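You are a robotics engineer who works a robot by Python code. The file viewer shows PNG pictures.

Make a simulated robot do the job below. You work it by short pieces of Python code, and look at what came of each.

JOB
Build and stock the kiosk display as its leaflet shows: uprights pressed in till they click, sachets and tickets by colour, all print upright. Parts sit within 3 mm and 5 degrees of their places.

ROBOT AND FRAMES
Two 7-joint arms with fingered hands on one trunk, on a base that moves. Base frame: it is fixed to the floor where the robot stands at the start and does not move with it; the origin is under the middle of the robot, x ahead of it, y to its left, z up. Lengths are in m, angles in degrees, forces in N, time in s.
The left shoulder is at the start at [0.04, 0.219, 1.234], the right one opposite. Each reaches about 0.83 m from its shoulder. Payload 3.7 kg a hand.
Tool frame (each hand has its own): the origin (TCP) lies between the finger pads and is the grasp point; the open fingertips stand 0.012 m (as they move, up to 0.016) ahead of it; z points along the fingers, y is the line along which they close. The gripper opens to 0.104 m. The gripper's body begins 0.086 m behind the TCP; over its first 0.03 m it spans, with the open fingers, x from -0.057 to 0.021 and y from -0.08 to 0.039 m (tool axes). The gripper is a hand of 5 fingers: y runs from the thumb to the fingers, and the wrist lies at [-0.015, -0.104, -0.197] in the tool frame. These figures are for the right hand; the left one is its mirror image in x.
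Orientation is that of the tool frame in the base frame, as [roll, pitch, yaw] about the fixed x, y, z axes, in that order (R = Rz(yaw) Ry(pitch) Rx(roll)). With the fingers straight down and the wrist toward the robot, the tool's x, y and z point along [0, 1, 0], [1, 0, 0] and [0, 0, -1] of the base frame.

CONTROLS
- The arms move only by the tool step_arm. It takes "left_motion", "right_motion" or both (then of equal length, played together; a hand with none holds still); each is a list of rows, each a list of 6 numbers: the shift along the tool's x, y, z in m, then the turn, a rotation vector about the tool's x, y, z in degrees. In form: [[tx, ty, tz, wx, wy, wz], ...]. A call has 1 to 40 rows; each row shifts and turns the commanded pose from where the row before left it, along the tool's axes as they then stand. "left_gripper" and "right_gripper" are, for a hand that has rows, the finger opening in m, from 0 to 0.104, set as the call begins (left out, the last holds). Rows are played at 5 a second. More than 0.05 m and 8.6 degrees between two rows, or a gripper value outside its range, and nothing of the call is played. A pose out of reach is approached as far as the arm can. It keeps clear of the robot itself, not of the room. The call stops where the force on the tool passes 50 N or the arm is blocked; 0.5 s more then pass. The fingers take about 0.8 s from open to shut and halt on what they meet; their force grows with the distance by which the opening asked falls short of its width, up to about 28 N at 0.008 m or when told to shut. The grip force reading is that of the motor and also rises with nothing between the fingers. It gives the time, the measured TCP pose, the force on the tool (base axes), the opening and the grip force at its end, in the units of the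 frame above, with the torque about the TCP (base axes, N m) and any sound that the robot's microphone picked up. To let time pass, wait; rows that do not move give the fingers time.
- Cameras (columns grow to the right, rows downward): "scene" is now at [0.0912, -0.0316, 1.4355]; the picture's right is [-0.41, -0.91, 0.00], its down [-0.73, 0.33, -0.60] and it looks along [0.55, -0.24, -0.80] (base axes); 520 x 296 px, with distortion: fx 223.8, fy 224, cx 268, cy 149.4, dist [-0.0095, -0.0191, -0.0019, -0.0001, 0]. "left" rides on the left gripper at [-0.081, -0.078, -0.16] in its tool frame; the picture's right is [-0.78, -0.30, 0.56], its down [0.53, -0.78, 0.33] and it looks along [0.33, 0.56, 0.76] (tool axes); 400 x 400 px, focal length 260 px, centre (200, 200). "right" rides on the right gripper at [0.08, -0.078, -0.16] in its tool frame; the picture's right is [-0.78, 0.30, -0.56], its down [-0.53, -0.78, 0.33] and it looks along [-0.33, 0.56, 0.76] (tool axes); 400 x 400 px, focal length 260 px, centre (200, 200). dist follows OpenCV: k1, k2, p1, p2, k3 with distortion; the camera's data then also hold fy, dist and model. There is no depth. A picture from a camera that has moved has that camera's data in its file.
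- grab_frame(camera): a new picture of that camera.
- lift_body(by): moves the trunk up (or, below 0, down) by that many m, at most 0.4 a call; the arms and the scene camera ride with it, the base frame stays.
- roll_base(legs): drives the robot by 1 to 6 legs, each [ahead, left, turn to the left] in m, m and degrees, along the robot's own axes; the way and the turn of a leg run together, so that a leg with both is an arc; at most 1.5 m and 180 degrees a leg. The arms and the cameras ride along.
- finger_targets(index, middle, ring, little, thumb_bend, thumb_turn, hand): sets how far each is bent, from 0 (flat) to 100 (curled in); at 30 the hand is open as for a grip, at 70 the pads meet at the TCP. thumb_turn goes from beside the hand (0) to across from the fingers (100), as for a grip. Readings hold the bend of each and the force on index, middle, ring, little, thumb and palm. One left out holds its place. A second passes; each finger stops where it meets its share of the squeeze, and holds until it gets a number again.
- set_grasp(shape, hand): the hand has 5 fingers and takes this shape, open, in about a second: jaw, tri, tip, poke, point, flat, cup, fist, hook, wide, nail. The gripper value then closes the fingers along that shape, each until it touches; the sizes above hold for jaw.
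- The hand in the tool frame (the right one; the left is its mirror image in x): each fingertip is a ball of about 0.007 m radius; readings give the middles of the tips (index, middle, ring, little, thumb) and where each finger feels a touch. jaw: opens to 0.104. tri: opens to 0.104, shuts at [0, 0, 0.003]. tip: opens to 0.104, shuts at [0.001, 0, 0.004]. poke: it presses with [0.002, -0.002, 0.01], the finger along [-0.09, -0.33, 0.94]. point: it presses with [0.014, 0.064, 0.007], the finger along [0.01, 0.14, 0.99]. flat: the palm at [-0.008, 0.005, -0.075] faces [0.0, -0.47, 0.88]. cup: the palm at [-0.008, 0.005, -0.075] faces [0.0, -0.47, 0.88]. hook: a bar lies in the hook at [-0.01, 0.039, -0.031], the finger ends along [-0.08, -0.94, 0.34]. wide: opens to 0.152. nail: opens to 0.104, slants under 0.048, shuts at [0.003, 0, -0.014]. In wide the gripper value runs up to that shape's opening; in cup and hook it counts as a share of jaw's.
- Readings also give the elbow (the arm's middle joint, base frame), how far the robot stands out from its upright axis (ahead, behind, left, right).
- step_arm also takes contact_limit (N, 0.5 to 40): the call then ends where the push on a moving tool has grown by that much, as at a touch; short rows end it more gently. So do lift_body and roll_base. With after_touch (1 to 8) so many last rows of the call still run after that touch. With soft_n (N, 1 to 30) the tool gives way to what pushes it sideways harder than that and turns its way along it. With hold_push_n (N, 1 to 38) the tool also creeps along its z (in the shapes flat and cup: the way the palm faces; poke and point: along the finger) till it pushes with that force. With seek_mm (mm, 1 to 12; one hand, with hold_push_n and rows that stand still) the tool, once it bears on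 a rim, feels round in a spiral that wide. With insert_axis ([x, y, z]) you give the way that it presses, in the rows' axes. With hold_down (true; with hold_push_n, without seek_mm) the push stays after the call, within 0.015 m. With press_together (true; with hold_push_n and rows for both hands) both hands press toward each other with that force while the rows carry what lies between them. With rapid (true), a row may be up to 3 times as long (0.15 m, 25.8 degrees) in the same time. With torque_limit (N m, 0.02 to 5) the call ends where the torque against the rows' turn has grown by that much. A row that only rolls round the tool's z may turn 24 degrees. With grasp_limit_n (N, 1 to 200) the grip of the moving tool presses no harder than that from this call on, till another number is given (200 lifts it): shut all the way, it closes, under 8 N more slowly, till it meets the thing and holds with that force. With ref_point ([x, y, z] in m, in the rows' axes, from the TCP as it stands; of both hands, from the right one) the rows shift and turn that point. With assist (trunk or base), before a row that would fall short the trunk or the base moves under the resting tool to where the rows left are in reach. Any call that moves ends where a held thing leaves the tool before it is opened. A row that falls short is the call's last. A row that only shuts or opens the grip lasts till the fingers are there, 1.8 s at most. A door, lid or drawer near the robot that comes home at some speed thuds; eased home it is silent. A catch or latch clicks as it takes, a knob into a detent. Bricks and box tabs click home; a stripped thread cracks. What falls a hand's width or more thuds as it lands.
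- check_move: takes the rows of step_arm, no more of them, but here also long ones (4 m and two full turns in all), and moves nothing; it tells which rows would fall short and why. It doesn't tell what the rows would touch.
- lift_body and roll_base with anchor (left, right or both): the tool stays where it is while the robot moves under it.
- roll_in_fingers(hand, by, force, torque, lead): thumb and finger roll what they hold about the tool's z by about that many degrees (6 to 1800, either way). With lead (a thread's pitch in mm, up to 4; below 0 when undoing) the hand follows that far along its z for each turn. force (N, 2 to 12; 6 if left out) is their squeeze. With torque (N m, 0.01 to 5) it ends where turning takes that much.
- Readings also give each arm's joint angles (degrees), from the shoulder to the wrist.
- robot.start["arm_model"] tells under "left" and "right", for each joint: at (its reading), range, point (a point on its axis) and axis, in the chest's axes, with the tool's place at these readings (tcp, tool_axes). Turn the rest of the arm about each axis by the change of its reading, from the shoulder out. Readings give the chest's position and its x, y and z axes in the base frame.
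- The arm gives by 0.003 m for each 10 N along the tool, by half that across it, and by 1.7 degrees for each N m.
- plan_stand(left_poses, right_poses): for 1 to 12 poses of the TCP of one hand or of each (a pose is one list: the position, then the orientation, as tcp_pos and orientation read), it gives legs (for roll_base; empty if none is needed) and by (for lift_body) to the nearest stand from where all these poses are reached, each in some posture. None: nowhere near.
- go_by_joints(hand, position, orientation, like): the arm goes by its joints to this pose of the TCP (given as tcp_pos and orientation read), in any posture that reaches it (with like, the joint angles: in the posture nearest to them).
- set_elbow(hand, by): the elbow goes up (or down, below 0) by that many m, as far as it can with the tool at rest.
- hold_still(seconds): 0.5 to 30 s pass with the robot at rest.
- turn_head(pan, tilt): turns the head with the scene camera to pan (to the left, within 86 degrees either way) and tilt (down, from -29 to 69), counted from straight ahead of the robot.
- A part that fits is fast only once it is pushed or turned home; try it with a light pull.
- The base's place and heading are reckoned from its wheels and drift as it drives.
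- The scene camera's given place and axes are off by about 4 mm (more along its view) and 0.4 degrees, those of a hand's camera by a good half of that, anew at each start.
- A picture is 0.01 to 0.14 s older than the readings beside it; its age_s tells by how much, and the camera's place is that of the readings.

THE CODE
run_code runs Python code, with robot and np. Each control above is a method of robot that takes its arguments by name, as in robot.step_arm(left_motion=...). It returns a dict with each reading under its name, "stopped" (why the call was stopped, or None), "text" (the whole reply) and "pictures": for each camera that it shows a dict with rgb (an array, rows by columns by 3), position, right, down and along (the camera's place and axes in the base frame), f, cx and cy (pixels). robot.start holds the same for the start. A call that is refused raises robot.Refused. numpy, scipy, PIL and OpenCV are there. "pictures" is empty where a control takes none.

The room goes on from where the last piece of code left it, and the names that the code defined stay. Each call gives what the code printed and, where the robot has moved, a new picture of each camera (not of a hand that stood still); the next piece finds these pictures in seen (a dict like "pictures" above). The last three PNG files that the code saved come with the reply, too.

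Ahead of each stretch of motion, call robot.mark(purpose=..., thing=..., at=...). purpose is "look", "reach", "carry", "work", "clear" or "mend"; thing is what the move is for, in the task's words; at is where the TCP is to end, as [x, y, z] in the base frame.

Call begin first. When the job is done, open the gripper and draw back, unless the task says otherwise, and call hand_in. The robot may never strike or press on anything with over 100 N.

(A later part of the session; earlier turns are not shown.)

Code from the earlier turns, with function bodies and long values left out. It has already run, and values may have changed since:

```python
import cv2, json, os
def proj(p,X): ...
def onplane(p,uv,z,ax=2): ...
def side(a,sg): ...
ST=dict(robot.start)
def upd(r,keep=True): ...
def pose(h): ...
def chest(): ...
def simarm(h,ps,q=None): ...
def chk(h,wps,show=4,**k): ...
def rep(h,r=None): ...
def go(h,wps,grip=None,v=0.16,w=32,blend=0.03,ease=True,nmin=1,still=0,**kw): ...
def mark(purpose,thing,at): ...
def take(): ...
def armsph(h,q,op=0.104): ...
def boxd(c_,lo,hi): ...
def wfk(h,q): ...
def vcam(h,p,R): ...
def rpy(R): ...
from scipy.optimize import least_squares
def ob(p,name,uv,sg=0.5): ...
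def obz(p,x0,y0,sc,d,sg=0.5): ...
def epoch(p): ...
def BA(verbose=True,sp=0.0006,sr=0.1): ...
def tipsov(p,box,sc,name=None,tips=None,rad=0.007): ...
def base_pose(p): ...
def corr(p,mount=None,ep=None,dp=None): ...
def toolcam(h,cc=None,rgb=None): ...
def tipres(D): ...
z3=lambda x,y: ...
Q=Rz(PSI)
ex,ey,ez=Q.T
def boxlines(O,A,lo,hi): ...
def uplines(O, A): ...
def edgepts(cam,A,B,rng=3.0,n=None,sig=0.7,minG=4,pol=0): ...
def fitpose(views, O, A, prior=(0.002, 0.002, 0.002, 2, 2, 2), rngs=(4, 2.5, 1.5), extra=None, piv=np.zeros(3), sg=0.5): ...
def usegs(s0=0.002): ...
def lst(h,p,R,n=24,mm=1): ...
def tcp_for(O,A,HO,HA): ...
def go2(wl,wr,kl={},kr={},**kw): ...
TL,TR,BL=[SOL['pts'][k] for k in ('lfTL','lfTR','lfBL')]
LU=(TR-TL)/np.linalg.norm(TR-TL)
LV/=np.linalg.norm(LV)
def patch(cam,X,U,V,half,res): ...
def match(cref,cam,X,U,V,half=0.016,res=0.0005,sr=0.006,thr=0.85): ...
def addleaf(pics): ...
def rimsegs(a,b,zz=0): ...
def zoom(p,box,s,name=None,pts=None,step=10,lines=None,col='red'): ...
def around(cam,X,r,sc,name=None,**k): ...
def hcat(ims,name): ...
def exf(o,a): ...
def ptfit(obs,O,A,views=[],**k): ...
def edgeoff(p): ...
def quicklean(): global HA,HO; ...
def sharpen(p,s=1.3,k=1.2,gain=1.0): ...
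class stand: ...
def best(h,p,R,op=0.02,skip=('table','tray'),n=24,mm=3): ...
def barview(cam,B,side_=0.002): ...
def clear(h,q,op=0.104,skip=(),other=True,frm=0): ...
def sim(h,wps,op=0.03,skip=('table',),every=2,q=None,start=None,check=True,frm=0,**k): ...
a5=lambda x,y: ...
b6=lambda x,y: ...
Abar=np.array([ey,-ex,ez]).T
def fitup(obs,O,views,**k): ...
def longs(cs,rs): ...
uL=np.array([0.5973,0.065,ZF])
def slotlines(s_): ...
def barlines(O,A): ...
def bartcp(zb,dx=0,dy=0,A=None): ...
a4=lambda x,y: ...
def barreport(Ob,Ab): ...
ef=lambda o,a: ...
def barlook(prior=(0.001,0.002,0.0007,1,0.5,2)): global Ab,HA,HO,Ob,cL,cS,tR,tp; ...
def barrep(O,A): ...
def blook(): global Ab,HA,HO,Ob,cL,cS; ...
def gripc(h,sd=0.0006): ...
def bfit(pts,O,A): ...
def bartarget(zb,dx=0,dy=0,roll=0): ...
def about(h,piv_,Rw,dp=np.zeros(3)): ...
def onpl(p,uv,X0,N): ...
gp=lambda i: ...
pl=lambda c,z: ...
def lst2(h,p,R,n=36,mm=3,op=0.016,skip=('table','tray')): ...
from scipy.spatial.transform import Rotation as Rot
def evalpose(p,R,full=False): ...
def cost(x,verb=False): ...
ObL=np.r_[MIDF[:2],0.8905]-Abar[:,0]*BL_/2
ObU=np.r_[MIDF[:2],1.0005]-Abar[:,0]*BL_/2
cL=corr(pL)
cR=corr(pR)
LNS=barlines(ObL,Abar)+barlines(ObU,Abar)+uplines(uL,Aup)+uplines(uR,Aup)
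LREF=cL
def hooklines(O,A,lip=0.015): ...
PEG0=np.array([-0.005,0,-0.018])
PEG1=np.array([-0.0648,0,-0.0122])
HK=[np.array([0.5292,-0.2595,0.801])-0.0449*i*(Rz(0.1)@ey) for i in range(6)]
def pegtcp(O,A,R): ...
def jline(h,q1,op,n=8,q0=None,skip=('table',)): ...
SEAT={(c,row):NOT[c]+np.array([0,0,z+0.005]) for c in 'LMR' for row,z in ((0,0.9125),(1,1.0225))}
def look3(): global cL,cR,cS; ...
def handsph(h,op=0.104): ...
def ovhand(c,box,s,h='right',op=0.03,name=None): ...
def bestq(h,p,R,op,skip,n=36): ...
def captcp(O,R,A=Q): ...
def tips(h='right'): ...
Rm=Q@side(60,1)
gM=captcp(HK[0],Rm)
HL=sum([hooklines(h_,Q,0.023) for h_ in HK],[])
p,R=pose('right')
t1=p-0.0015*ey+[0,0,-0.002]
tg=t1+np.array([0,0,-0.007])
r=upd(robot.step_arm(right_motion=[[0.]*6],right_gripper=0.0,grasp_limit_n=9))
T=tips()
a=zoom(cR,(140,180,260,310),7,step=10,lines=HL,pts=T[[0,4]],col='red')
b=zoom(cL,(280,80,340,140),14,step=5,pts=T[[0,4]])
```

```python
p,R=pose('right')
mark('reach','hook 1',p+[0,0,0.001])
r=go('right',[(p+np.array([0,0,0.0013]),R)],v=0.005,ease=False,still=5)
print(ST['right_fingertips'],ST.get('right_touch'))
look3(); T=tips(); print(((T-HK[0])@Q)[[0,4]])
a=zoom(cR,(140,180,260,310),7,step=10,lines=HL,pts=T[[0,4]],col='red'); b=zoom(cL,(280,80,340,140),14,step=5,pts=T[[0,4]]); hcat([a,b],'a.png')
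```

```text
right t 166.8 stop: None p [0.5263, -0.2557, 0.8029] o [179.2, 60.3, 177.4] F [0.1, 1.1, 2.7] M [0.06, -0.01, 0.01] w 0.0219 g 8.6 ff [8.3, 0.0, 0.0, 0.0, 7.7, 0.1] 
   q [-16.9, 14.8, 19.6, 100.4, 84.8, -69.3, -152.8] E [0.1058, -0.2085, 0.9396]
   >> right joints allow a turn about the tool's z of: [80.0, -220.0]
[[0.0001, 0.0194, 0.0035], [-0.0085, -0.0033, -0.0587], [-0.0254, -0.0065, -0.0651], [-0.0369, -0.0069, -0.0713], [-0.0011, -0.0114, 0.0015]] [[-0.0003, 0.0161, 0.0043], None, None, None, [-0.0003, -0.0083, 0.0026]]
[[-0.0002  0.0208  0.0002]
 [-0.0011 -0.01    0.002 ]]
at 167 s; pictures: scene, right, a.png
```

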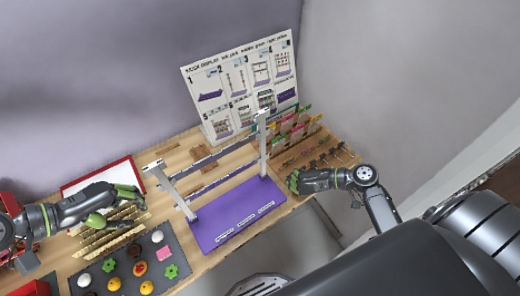

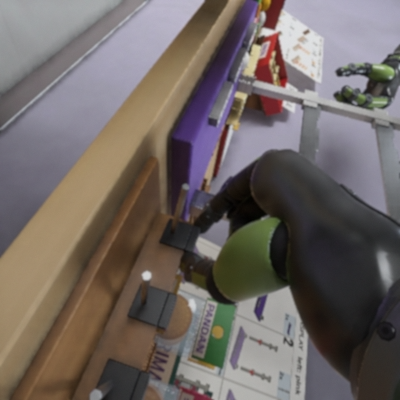

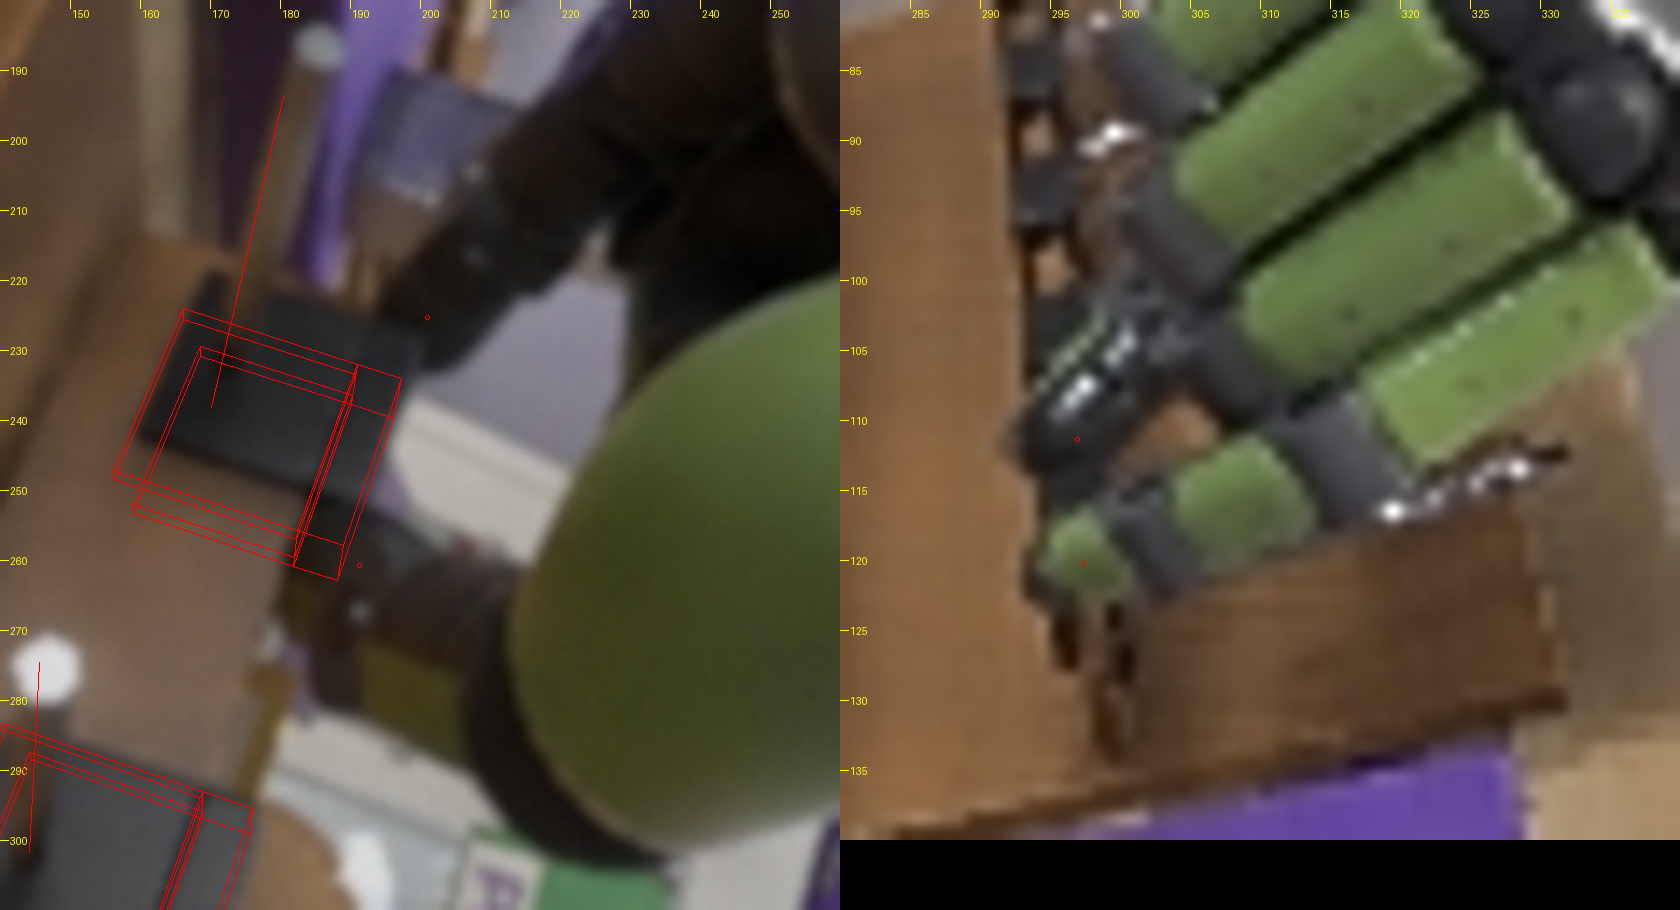

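```python
p,R=pose('right')
tg=p+np.array([0,0,0.009])
mark('carry','hook 1',tg)
r=go('right',[(tg,R)],v=0.02,ease=False)
print(ST['right_fingertips'],ST.get('right_touch'))
look3(); T=tips(); print(((T-HK[0])@Q)[[0,4]])
a=zoom(cR,(145,175,225,285),7,step=10)
r=upd(robot.hold_still(seconds=1.5)); rep('right',r)
print(ST['right_fingertips'],ST.get('right_touch'))
look3()
b=zoom(cR,(145,175,225,285),7,step=10); c=zoom(cL,(280,90,335,140),14,step=5); hcat([a,b,c],'a.png')
```

```text
right t 167.8 stop: None p [0.5264, -0.2574, 0.8109] o [179.5, 60.0, 177.4] F [-0.7, -0.1, 0.7] M [0.03, -0.01, -0.03] w 0.022 g 4.1 ff [2.9, 0.0, 0.0, 0.0, 2.8, 0.1] 
   q [-17.1, 15.2, 19.8, 102.0, 84.5, -69.4, -151.2] E [0.1075, -0.2115, 0.9414]
   >> right joints allow a turn about the tool's z of: [80.0, -220.0]
[[0.0011, 0.0197, 0.003], [-0.008, -0.0036, -0.056], [-0.0252, -0.0053, -0.064], [-0.0358, -0.0058, -0.0687], [-0.0011, -0.0142, 0.0024]] [[0.0004, 0.0133, 0.0043], None, None, None, [0.0, -0.0088, 0.0031]]
[[-0.0008  0.0194  0.0075]
 [-0.0002 -0.0145  0.0096]]
right t 169.3 stop: None p [0.5269, -0.257, 0.8111] o [179.4, 60.1, 177.4] F [-0.9, -0.5, -0.4] M [-0.04, 0.02, 0.01] w 0.022 g 3.9 ff [2.9, 0.0, 0.0, 0.0, 2.9, 0.1] 
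   q [-17.1, 15.1, 19.7, 102.0, 84.5, -69.4, -151.1] E [0.1038, -0.2101, 0.9417]
[[0.0011, 0.0197, 0.003], [-0.008, -0.0036, -0.056], [-0.0252, -0.0053, -0.064], [-0.0358, -0.0058, -0.0687], [-0.0011, -0.0142, 0.0024]] [[0.0004, 0.0138, 0.0048], None, None, None, [-0.0001, -0.0074, 0.0026]]
at 169 s; pictures: scene, right, a.png
```

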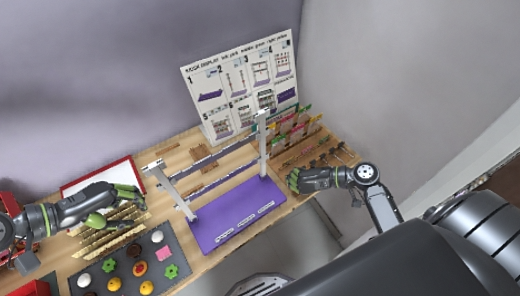

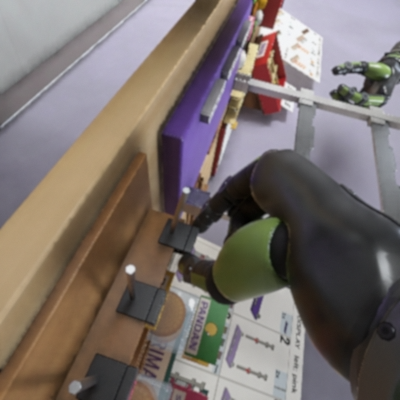

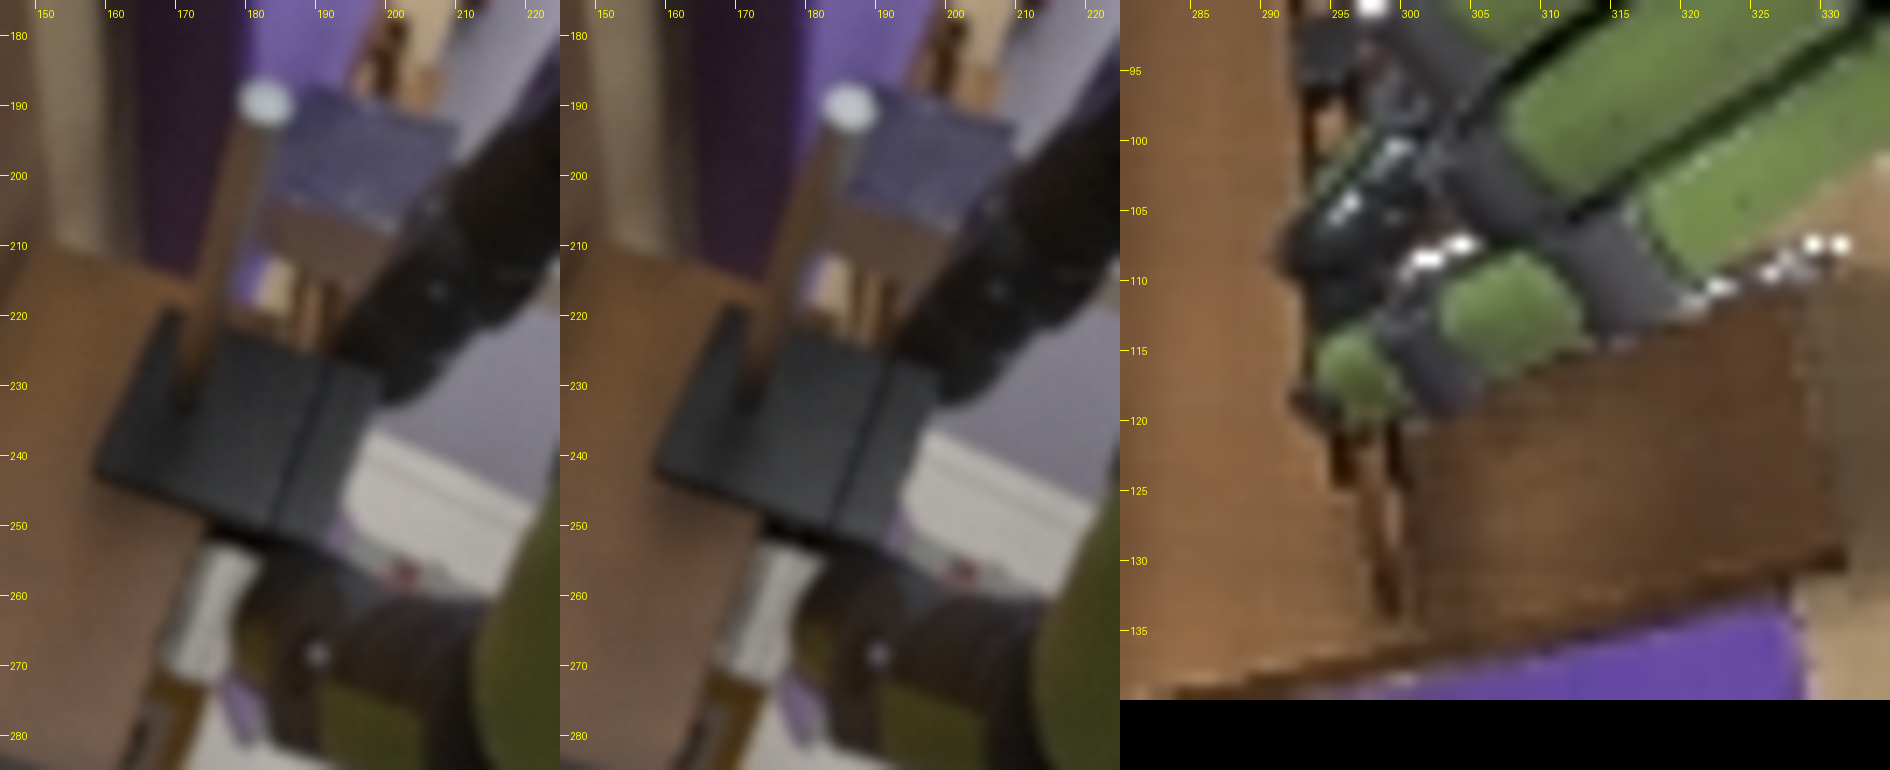

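```python
HP={'pBL':(-0.005,0.01,-0.025),'pBR':(-0.005,-0.01,-0.025),'TL':(-0.005,0.01,0),'TR':(-0.005,-0.01,0),'tip':tuple(PEG1),'root':tuple(PEG0),
    'TLb':(0.005,0.01,0),'TRb':(0.005,-0.01,0),'lBL':(0.005,0.01,-0.025),'lBR':(0.005,-0.01,-0.025)}
def hookpts(obs,O,A,grip=True,prior=(0.003,0.003,0.003,5,8,5),views=[]):
    T=tips(); mid=(T[0]+T[4])/2
    def ef(o,a):
        r=[(proj(c_,o+a@np.array(HP[n]))-uv)/0.5 for c_,d in obs for n,uv in d.items()]
        if grip: r.append((a.T@(mid-o)-np.array([0,0,0.0012]))/np.array([0.0015,0.001,0.0015]))
        return np.concatenate(r)
    o,a=fitpose(views,O,A,extra=ef,prior=prior,rngs=(1.5,1.2) if views else (1,)); print(ef(o,a).round(1)); return o,a
def hrep(O,A,S):
    print('cap rel',((O-S)@Q*1e3).round(1),'bottom rel',((O+A@np.array([0,0,-0.025])-S)@Q*1e3).round(1),'roll,pitch,yaw',Rot.from_matrix(Q.T@A).as_euler('xyz',degrees=True).round(1))
Oh,Ah=hookpts([(cR,{'pBL':(168.5,219),'pBR':(158.3,242),'TL':(199,228.3),'TR':(191,253.5),'tip':(186.3,190.5)})],HK[0]+[0,0.003,0.008],Q)
hrep(Oh,Ah,HK[0])
p,R=pose('right'); HO=R.T@(Oh-p); HA=R.T@Ah
S=SEAT['L',0]
pM,RM=tcp_for(S+[0,0,0.024]-0.012*ex,Q,HO,HA); print(pM,rpy(RM))
wps=[(p+[0,0,0.028],R),(np.array([0.525,-0.2,0.885]),R),(pM+[-0.03,-0.04,0.0],RM),(pM,RM)]
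q_,st_=sim('right',wps,op=0.02,every=2,skip=('table','hook0'))
zoom(cR,(145,175,225,285),8,'a.png',step=10,lines=hooklines(Oh,Ah,0.023))
```

```text
fit mm [-0.1  0.   0.2] deg [-0.17  2.29  1.3 ] sd [1.  0.5 0.3] [0.92 0.33 0.48] rms 0.56 n 19
[-0.8 -0.2 -0.  -0.1  0.4  2.   0.2 -0.8 -0.   0.1  0.1 -0.1 -0.4]
cap rel [-0.2  3.   8.2] bottom rel [ -1.2   2.9 -16.8] roll,pitch,yaw [-0.1  2.3  1.3]
[0.5809 0.0104 0.9433] [178.953880965376, 62.38101783717218, 175.71007641790408]
13 rows: every row is in reach
   [ 0.527 -0.257  0.811] [ -17   15   20  102   85  -69 -151] e0.000 E [ 0.11 -0.21  0.94] (0.013, 'hook1:12')
   [ 0.527 -0.256  0.836] [ -17   16   20  106   84  -70 -146] e0.000 E [ 0.1  -0.22  0.94] (0.028, 'post:28')
   [ 0.526 -0.211  0.876] [ -20   14   17  119   78  -69 -136] e0.000 E [ 0.09 -0.2   0.94] (0.044, 'upR:0')
   [ 0.532 -0.154  0.901] [ -21    9   10  128   67  -67 -128] e0.000 E [ 0.09 -0.17  0.94] (0.038, 'upR:12')
   [ 0.541 -0.094  0.921] [ -21    3    1  134   54  -66 -122] e0.000 E [ 0.1  -0.13  0.93] (0.034, 'barL:0')
   [ 0.552 -0.035  0.941] [ -21   -5  -10  136   39  -66 -118] e0.000 E [ 0.11 -0.09  0.93] (0.03, 'barL:0')
   [0.577 0.005 0.943] [ -18  -11  -16  132   30  -65 -117] e0.000 E [ 0.13 -0.06  0.94] (0.017, 'barL:0')
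   [0.581 0.01  0.943] [ -17  -12  -17  131   29  -65 -117] e0.000 E [ 0.14 -0.05  0.94] (0.01, 'upL:0')
at 169 s; pictures: scene, a.png
```

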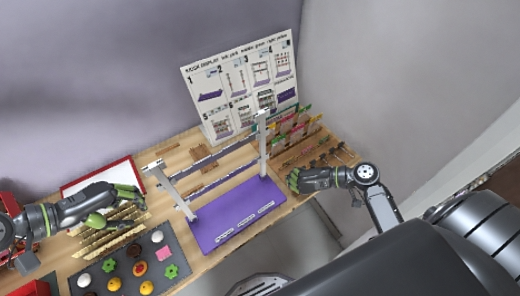

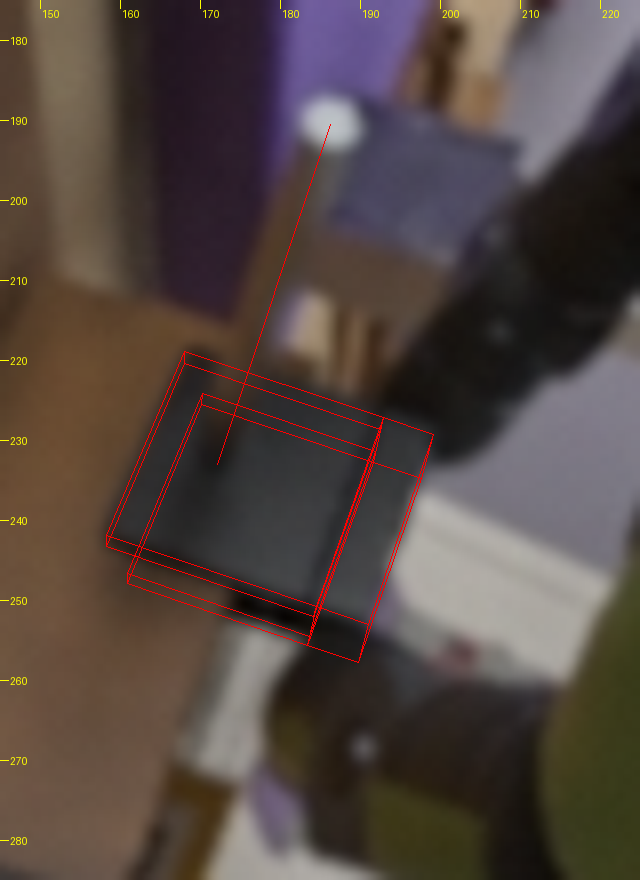

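```python
mark('carry','hook 1',pM)
r=go('right',wps,v=0.15)
print(ST['right_fingertips'],ST.get('right_touch'))
look3()
p,R=pose('right'); Oh=p+R@HO; Ah=R@HA
def hview(lines=True):
    L=hooklines(Oh,Ah,0.023)+barlines(ObL,Abar)+barlines(ObU,Abar) if lines else None
    u=proj(cL,Oh+Ah@np.array([-0.02,0,-0.015])).round().astype(int)
    a=zoom(cR,(130,175,230,285),8,step=10,lines=L); b=zoom(cL,(u[0]-40,u[1]-35,u[0]+45,u[1]+38),12,step=5,lines=L); return [a,b]
hcat(hview(),'a.png'); hcat(hview(False),'b.png')
```

```text
right t 173.0 stop: None p [0.5816, 0.011, 0.9408] o [179.4, 62.4, 176.2] F [0.0, 0.0, -0.4] M [0.0, 0.01, 0.02] w 0.0183 g 4.0 ff [3.0, 0.0, 0.1, 0.0, 2.9, 0.1] 
   q [-6.7, 12.4, -32.1, 130.9, 23.3, -51.4, -87.0] E [0.1609, -0.1939, 0.9246]
   >> right joints allow a turn about the tool's z of: [70.0, -180.0]
[[-0.0003, 0.0207, 0.0036], [-0.008, -0.0036, -0.056], [-0.025, -0.0065, -0.0618], [-0.0367, -0.0066, -0.0683], [-0.0014, -0.0126, 0.0035]] [[0.0004, 0.0145, 0.0039], None, None, None, [0.001, -0.0075, 0.0044]]
at 173 s; pictures: scene, right, a.png, b.png
```

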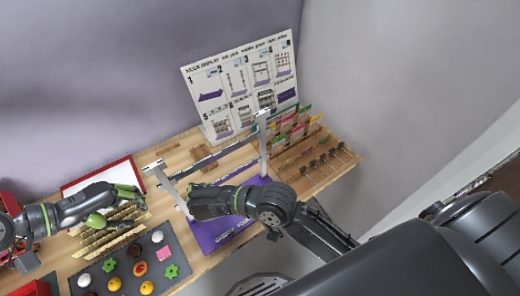

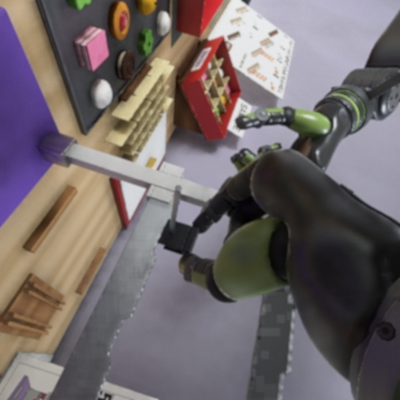

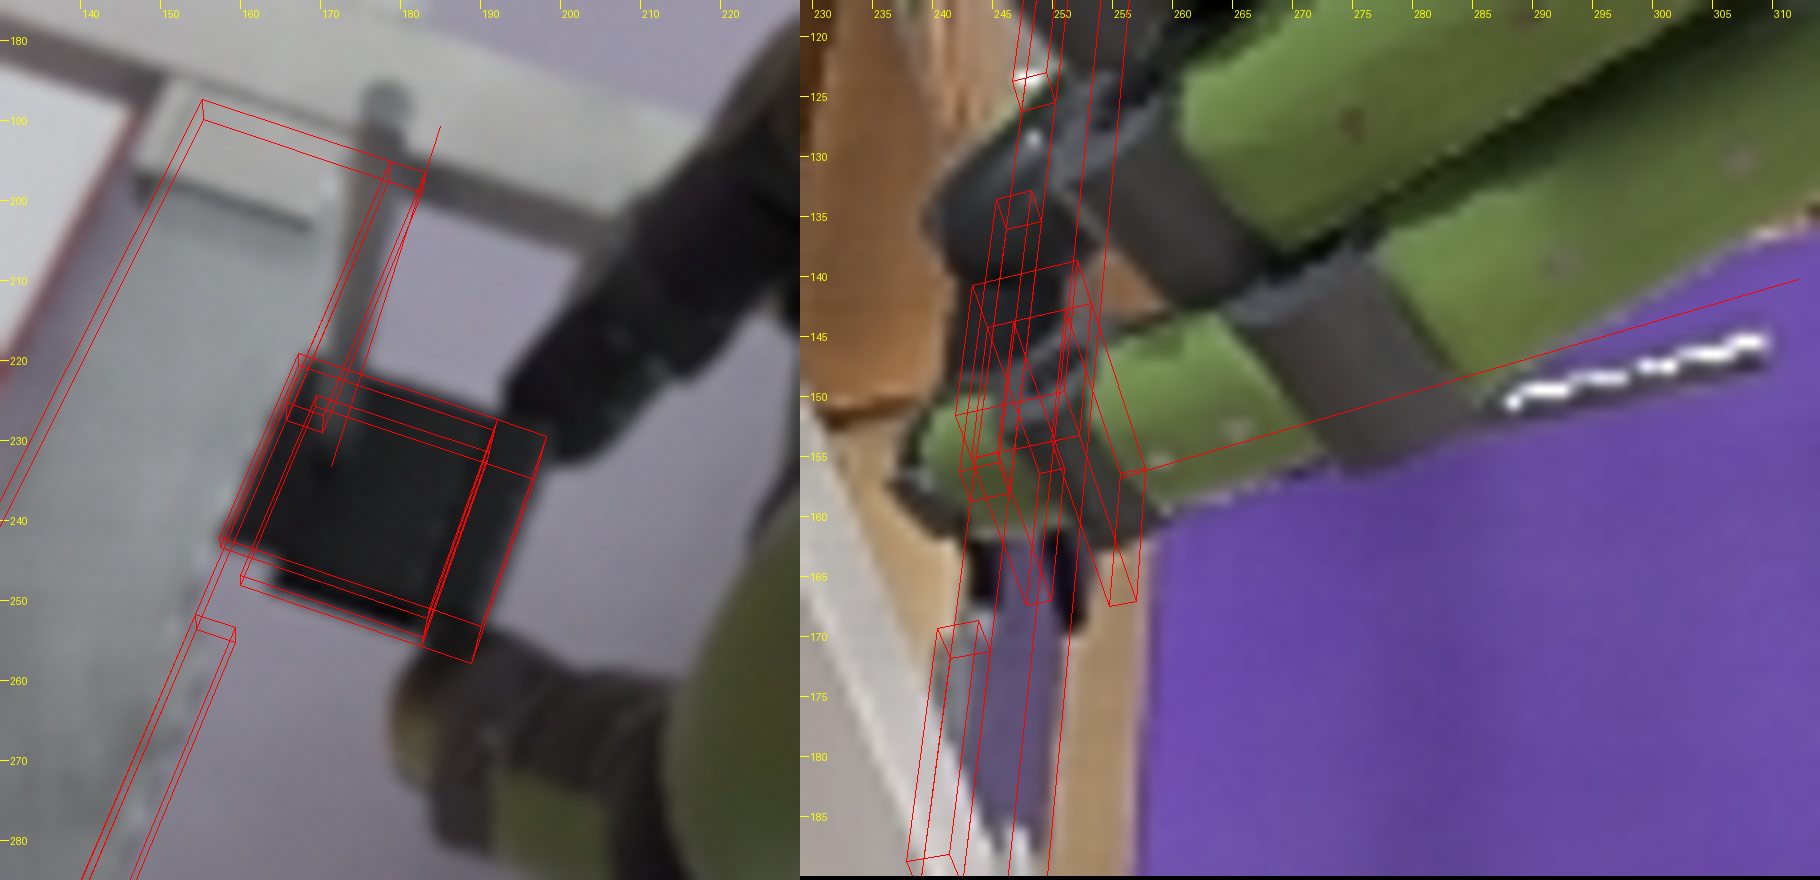

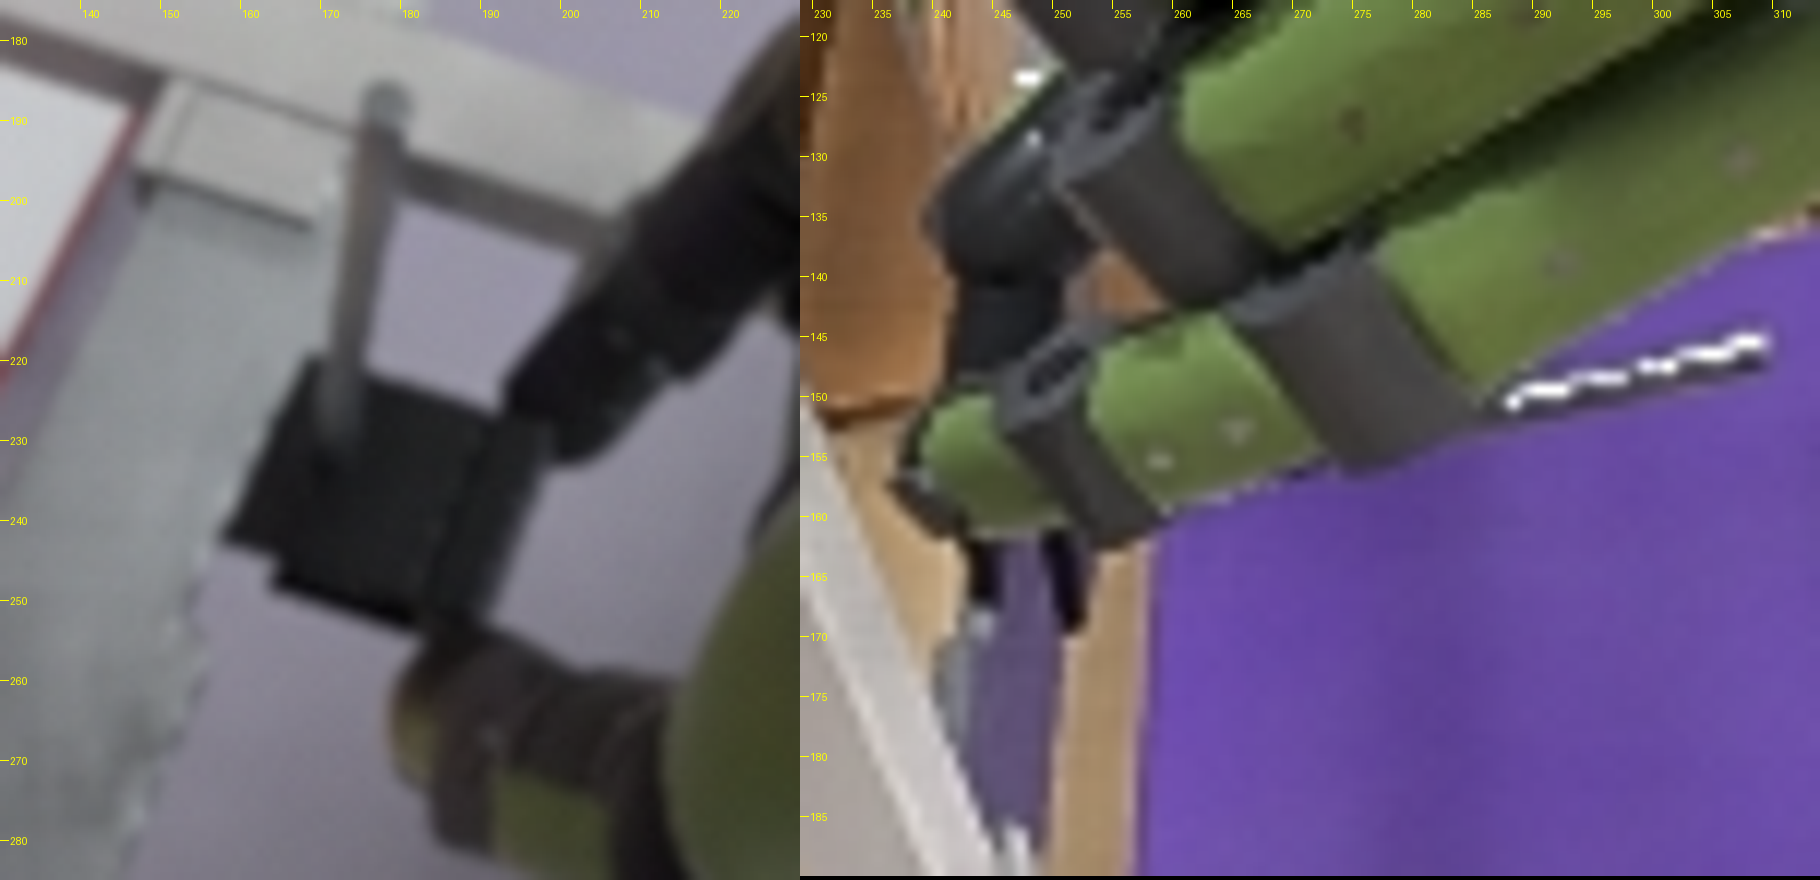

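```python
def movecam(c,x):
    o=dict(c); M=np.array([c['right'],c['down'],c['along']]); M2=M@Rot.from_rotvec(x[3:]).as_matrix().T
    o.update(position=c['position']+x[:3],right=M2[0],down=M2[1],along=M2[2]); return o
# left camera: track static points against the reference picture
gref=cv2.cvtColor(LREF['rgb'],cv2.COLOR_RGB2GRAY)
def mkpts():
    out=[]
    Nl=np.cross(LU,LV)
    for poly,f_ in (([(45,92),(130,25),(150,45),(185,115),(175,150),(125,145)],lambda u:onpl(LREF,u,TL,Nl)),
                    ([(232,315),(395,325),(395,395),(228,395)],lambda u:onplane(LREF,u,0.772)),
                    ([(252,240),(352,205),(362,283),(250,283)],lambda u:onplane(LREF,u,0.780)),
                    ([(130,330),(215,330),(215,395),(120,395)],lambda u:onplane(LREF,u,0.79)),
                    ([(143,25),(176,3),(190,40),(222,120),(255,215),(238,228),(190,125)],lambda u:onpl(LREF,u,uL+0.014*ey,ey))):
        m=np.zeros((400,400),np.uint8); cv2.fillPoly(m,[np.array(poly)],255)
        for u in cv2.goodFeaturesToTrack(gref,25,0.05,6,mask=m)[:,0]: out.append((u,f_(u+0.5)))
    return np.array([o[0] for o in out],np.float32),np.array([o[1] for o in out])
LUV,LX=mkpts()
def regL(c):
    g=cv2.cvtColor(c['rgb'],cv2.COLOR_RGB2GRAY); g0=(proj(c,LX)-0.5).astype(np.float32)
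    uv,st,err=cv2.calcOpticalFlowPyrLK(gref,g,LUV,g0.copy(),winSize=(13,13),maxLevel=1,flags=cv2.OPTFLOW_USE_INITIAL_FLOW)
    ok=(st[:,0]==1)&(np.linalg.norm(uv-g0,axis=1)<4)
    f=lambda x: np.r_[((proj(movecam(c,x),LX[ok])-0.5-uv[ok])/0.2).ravel(),x[:3]/0.002,x[3:]/0.004]
    s_=least_squares(f,np.zeros(6),loss='soft_l1',x_scale=0.001)
    print('regL n',ok.sum(),(s_.x*np.r_[[1e3]*3,[57.3]*3]).round(2),'med %.2f'%np.median(np.abs(s_.fun*0.2)))
    return movecam(c,s_.x)
cL=regL(cL)
hcat([zoom(cR,(20,120,220,400),4,step=10,lines=LNS),zoom(cL,(225,100,275,200),11,step=5,lines=LNS),zoom(LREF,(225,100,275,200),11,step=5)],'a.png')
```

```text
regL n 101 [ 0.09  0.5  -0.1   0.04 -0.    0.01] med 0.06
at 173 s; pictures: a.png
```

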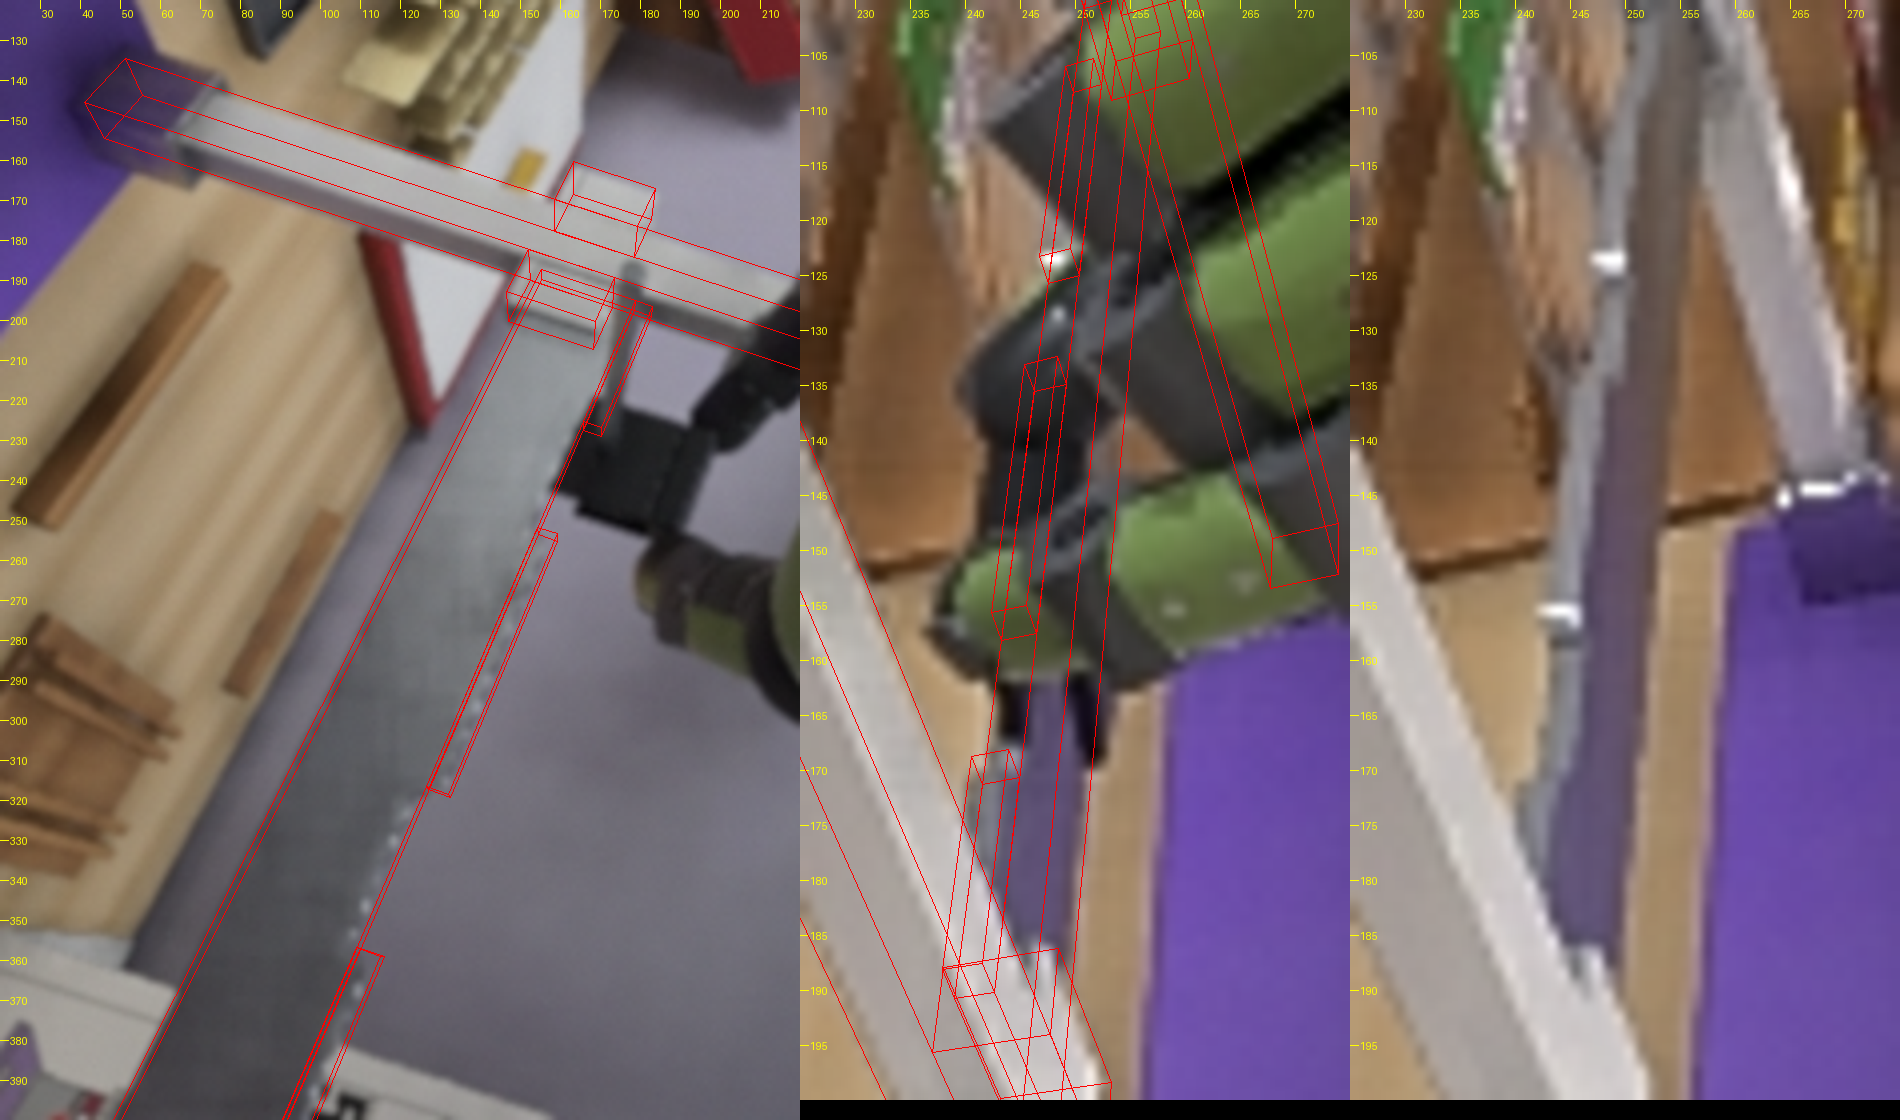

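```python
obsR={'pBL':(168.3,219.3),'pBR':(157.7,242.3),'TL':(198.5,228.5),'TR':(190.8,253.5),'tip':(178.3,188),'lBR':(163.3,248.5),'root':(171.5,233.3)}
obsL={'tip':(309.8,145.6),'pBL':(252.9,169.7),'lBL':(243.2,167.6),'TRb':(241.8,140.8),'TR':(250.8,138.8)}
def model(g):
    w,lip,pl,tz,tx,rz=g
    return {'pBL':(-w,0.01,-pl),'pBR':(-w,-0.01,-pl),'TL':(-w,0.01,0),'TR':(-w,-0.01,0),'tip':(tx,0,tz),'root':(-w,0,rz),'TLb':(w,0.01,0),'TRb':(w,-0.01,0),'lBL':(w,0.01,-lip),'lBR':(w,-0.01,-lip)}
g0=np.array([0.005,0.021,0.025,-0.011,-0.0648,-0.018]); T=tips(); mid=(T[0]+T[4])/2
def f(x):
    O=Oh+x[:3]; A=Rot.from_rotvec(x[3:6]).as_matrix()@Ah; M=model(g0+x[6:12]); cr=movecam(cR,np.r_[x[12:15],0,0,0])
    r=[(proj(cr,O+A@np.array(M[n]))-uv)/0.5 for n,uv in obsR.items()]+[(proj(cL,O+A@np.array(M[n]))-uv)/(1.5 if n[0]=='T' else 0.4) for n,uv in obsL.items()]
    return np.concatenate(r+[x[6:12]/np.array([0.0005,0.003,0.001,0.003,0.001,0.002]),x[12:15]/0.0015])
s_=least_squares(f,np.zeros(15),x_scale=0.001); x=s_.x
print(s_.fun.round(1)); print('geom',((g0+x[6:12])*1e3).round(1),'cam',(x[12:]*1e3).round(1))
O2=Oh+x[:3]; A2=Rot.from_rotvec(x[3:6]).as_matrix()@Ah; hrep(O2,A2,S); print((mid+x[12:]-O2)@A2*1e3)
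```

```text
[-0.8  0.7  0.1 -0.7  1.   1.3 -0.7 -2.1  0.   0.4  0.2  0.7  0.1 -0.2  0.1  0.2 -0.3 -1.2  0.6  0.4 -0.3  0.4 -0.5  0.8 -0.1  0.3  0.5  0.  -0.6 -0.3  0.7
  0.6 -0.3]
geom [  5.   21.9  25.5 -10.9 -65.4 -18.5] cam [ 1.1  0.9 -0.4]
cap rel [-9.   2.8 21.7] bottom rel [-6.6  3.2 -3.2] roll,pitch,yaw [ 1.  -5.6 -0.2]
[0.0301 0.0346 0.3031]
at 173 s; pictures: none, as the robot has not moved
```

```python
PEG0=np.array([-0.005,0,-0.0185]); PEG1=np.array([-0.0652,0,-0.011]); LIP=0.022
HP={k:np.array(v) for k,v in model([0.005,LIP,0.0255,-0.011,-0.0652,-0.0185]).items()}
def hooklines(O,A,lip=LIP):
    L=boxlines(O,A,(-0.005,-0.01,-0.005),(0.005,0.01,0))+boxlines(O,A,(-0.005,-0.01,-0.0255),(-0.0025,0.01,-0.005))+boxlines(O,A,(0.0025,-0.01,-LIP),(0.005,0.01,-0.005))
    return L+[(O+A@PEG0,O+A@PEG1)]
p,R=pose('right'); Oh,Ah=O2,A2; HO=R.T@(Oh-p); HA=R.T@Ah
d1=(S+np.array([0,0,0.0185])-0.007*ex)-Oh; d2=(S+np.array([0,0,0.0182])+0.0003*ex)-Oh
mark('carry','hook 1',p+d2)
r=go('right',[(p+d1,R),(p+d2,R)],v=0.012,blend=0.001,ease=False)
def hlook():
    global cL,Oh,Ah
    look3(); cL=regL(cL); p,R=pose('right'); Oh=p+R@HO; Ah=R@HA; hrep(Oh,Ah,S)
    print(ST['right_fingertips'][0],ST['right_fingertips'][4],ST['right_finger forces'])
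    hcat(hview(),'a.png'); hcat(hview(False),'b.png')
hlook()
```

```text
right t 174.3 stop: None p [0.59, 0.0064, 0.9382] o [179.4, 62.4, 176.2] F [-0.9, 0.6, -0.1] M [-0.01, 0.0, -0.01] w 0.0183 g 3.8 ff [2.9, 0.0, 0.1, 0.0, 2.9, 0.0] 
   q [-5.3, 13.0, -31.7, 129.4, 24.8, -50.7, -87.1] E [0.1696, -0.1987, 0.9263]
   >> right joints allow a turn about the tool's z of: [80.0, -180.0]
regL n 102 [ 0.24  0.48 -0.13  0.04 -0.   -0.04] med 0.10
cap rel [-0.4 -1.5 19.1] bottom rel [ 2.  -1.1 -5.8] roll,pitch,yaw [ 1.  -5.6 -0.2]
[-0.0003, 0.0207, 0.0036] [-0.0014, -0.0126, 0.0035] [2.9, 0.0, 0.1, 0.0, 2.9, 0.0]
at 174 s; pictures: scene, right, a.png, b.png
```

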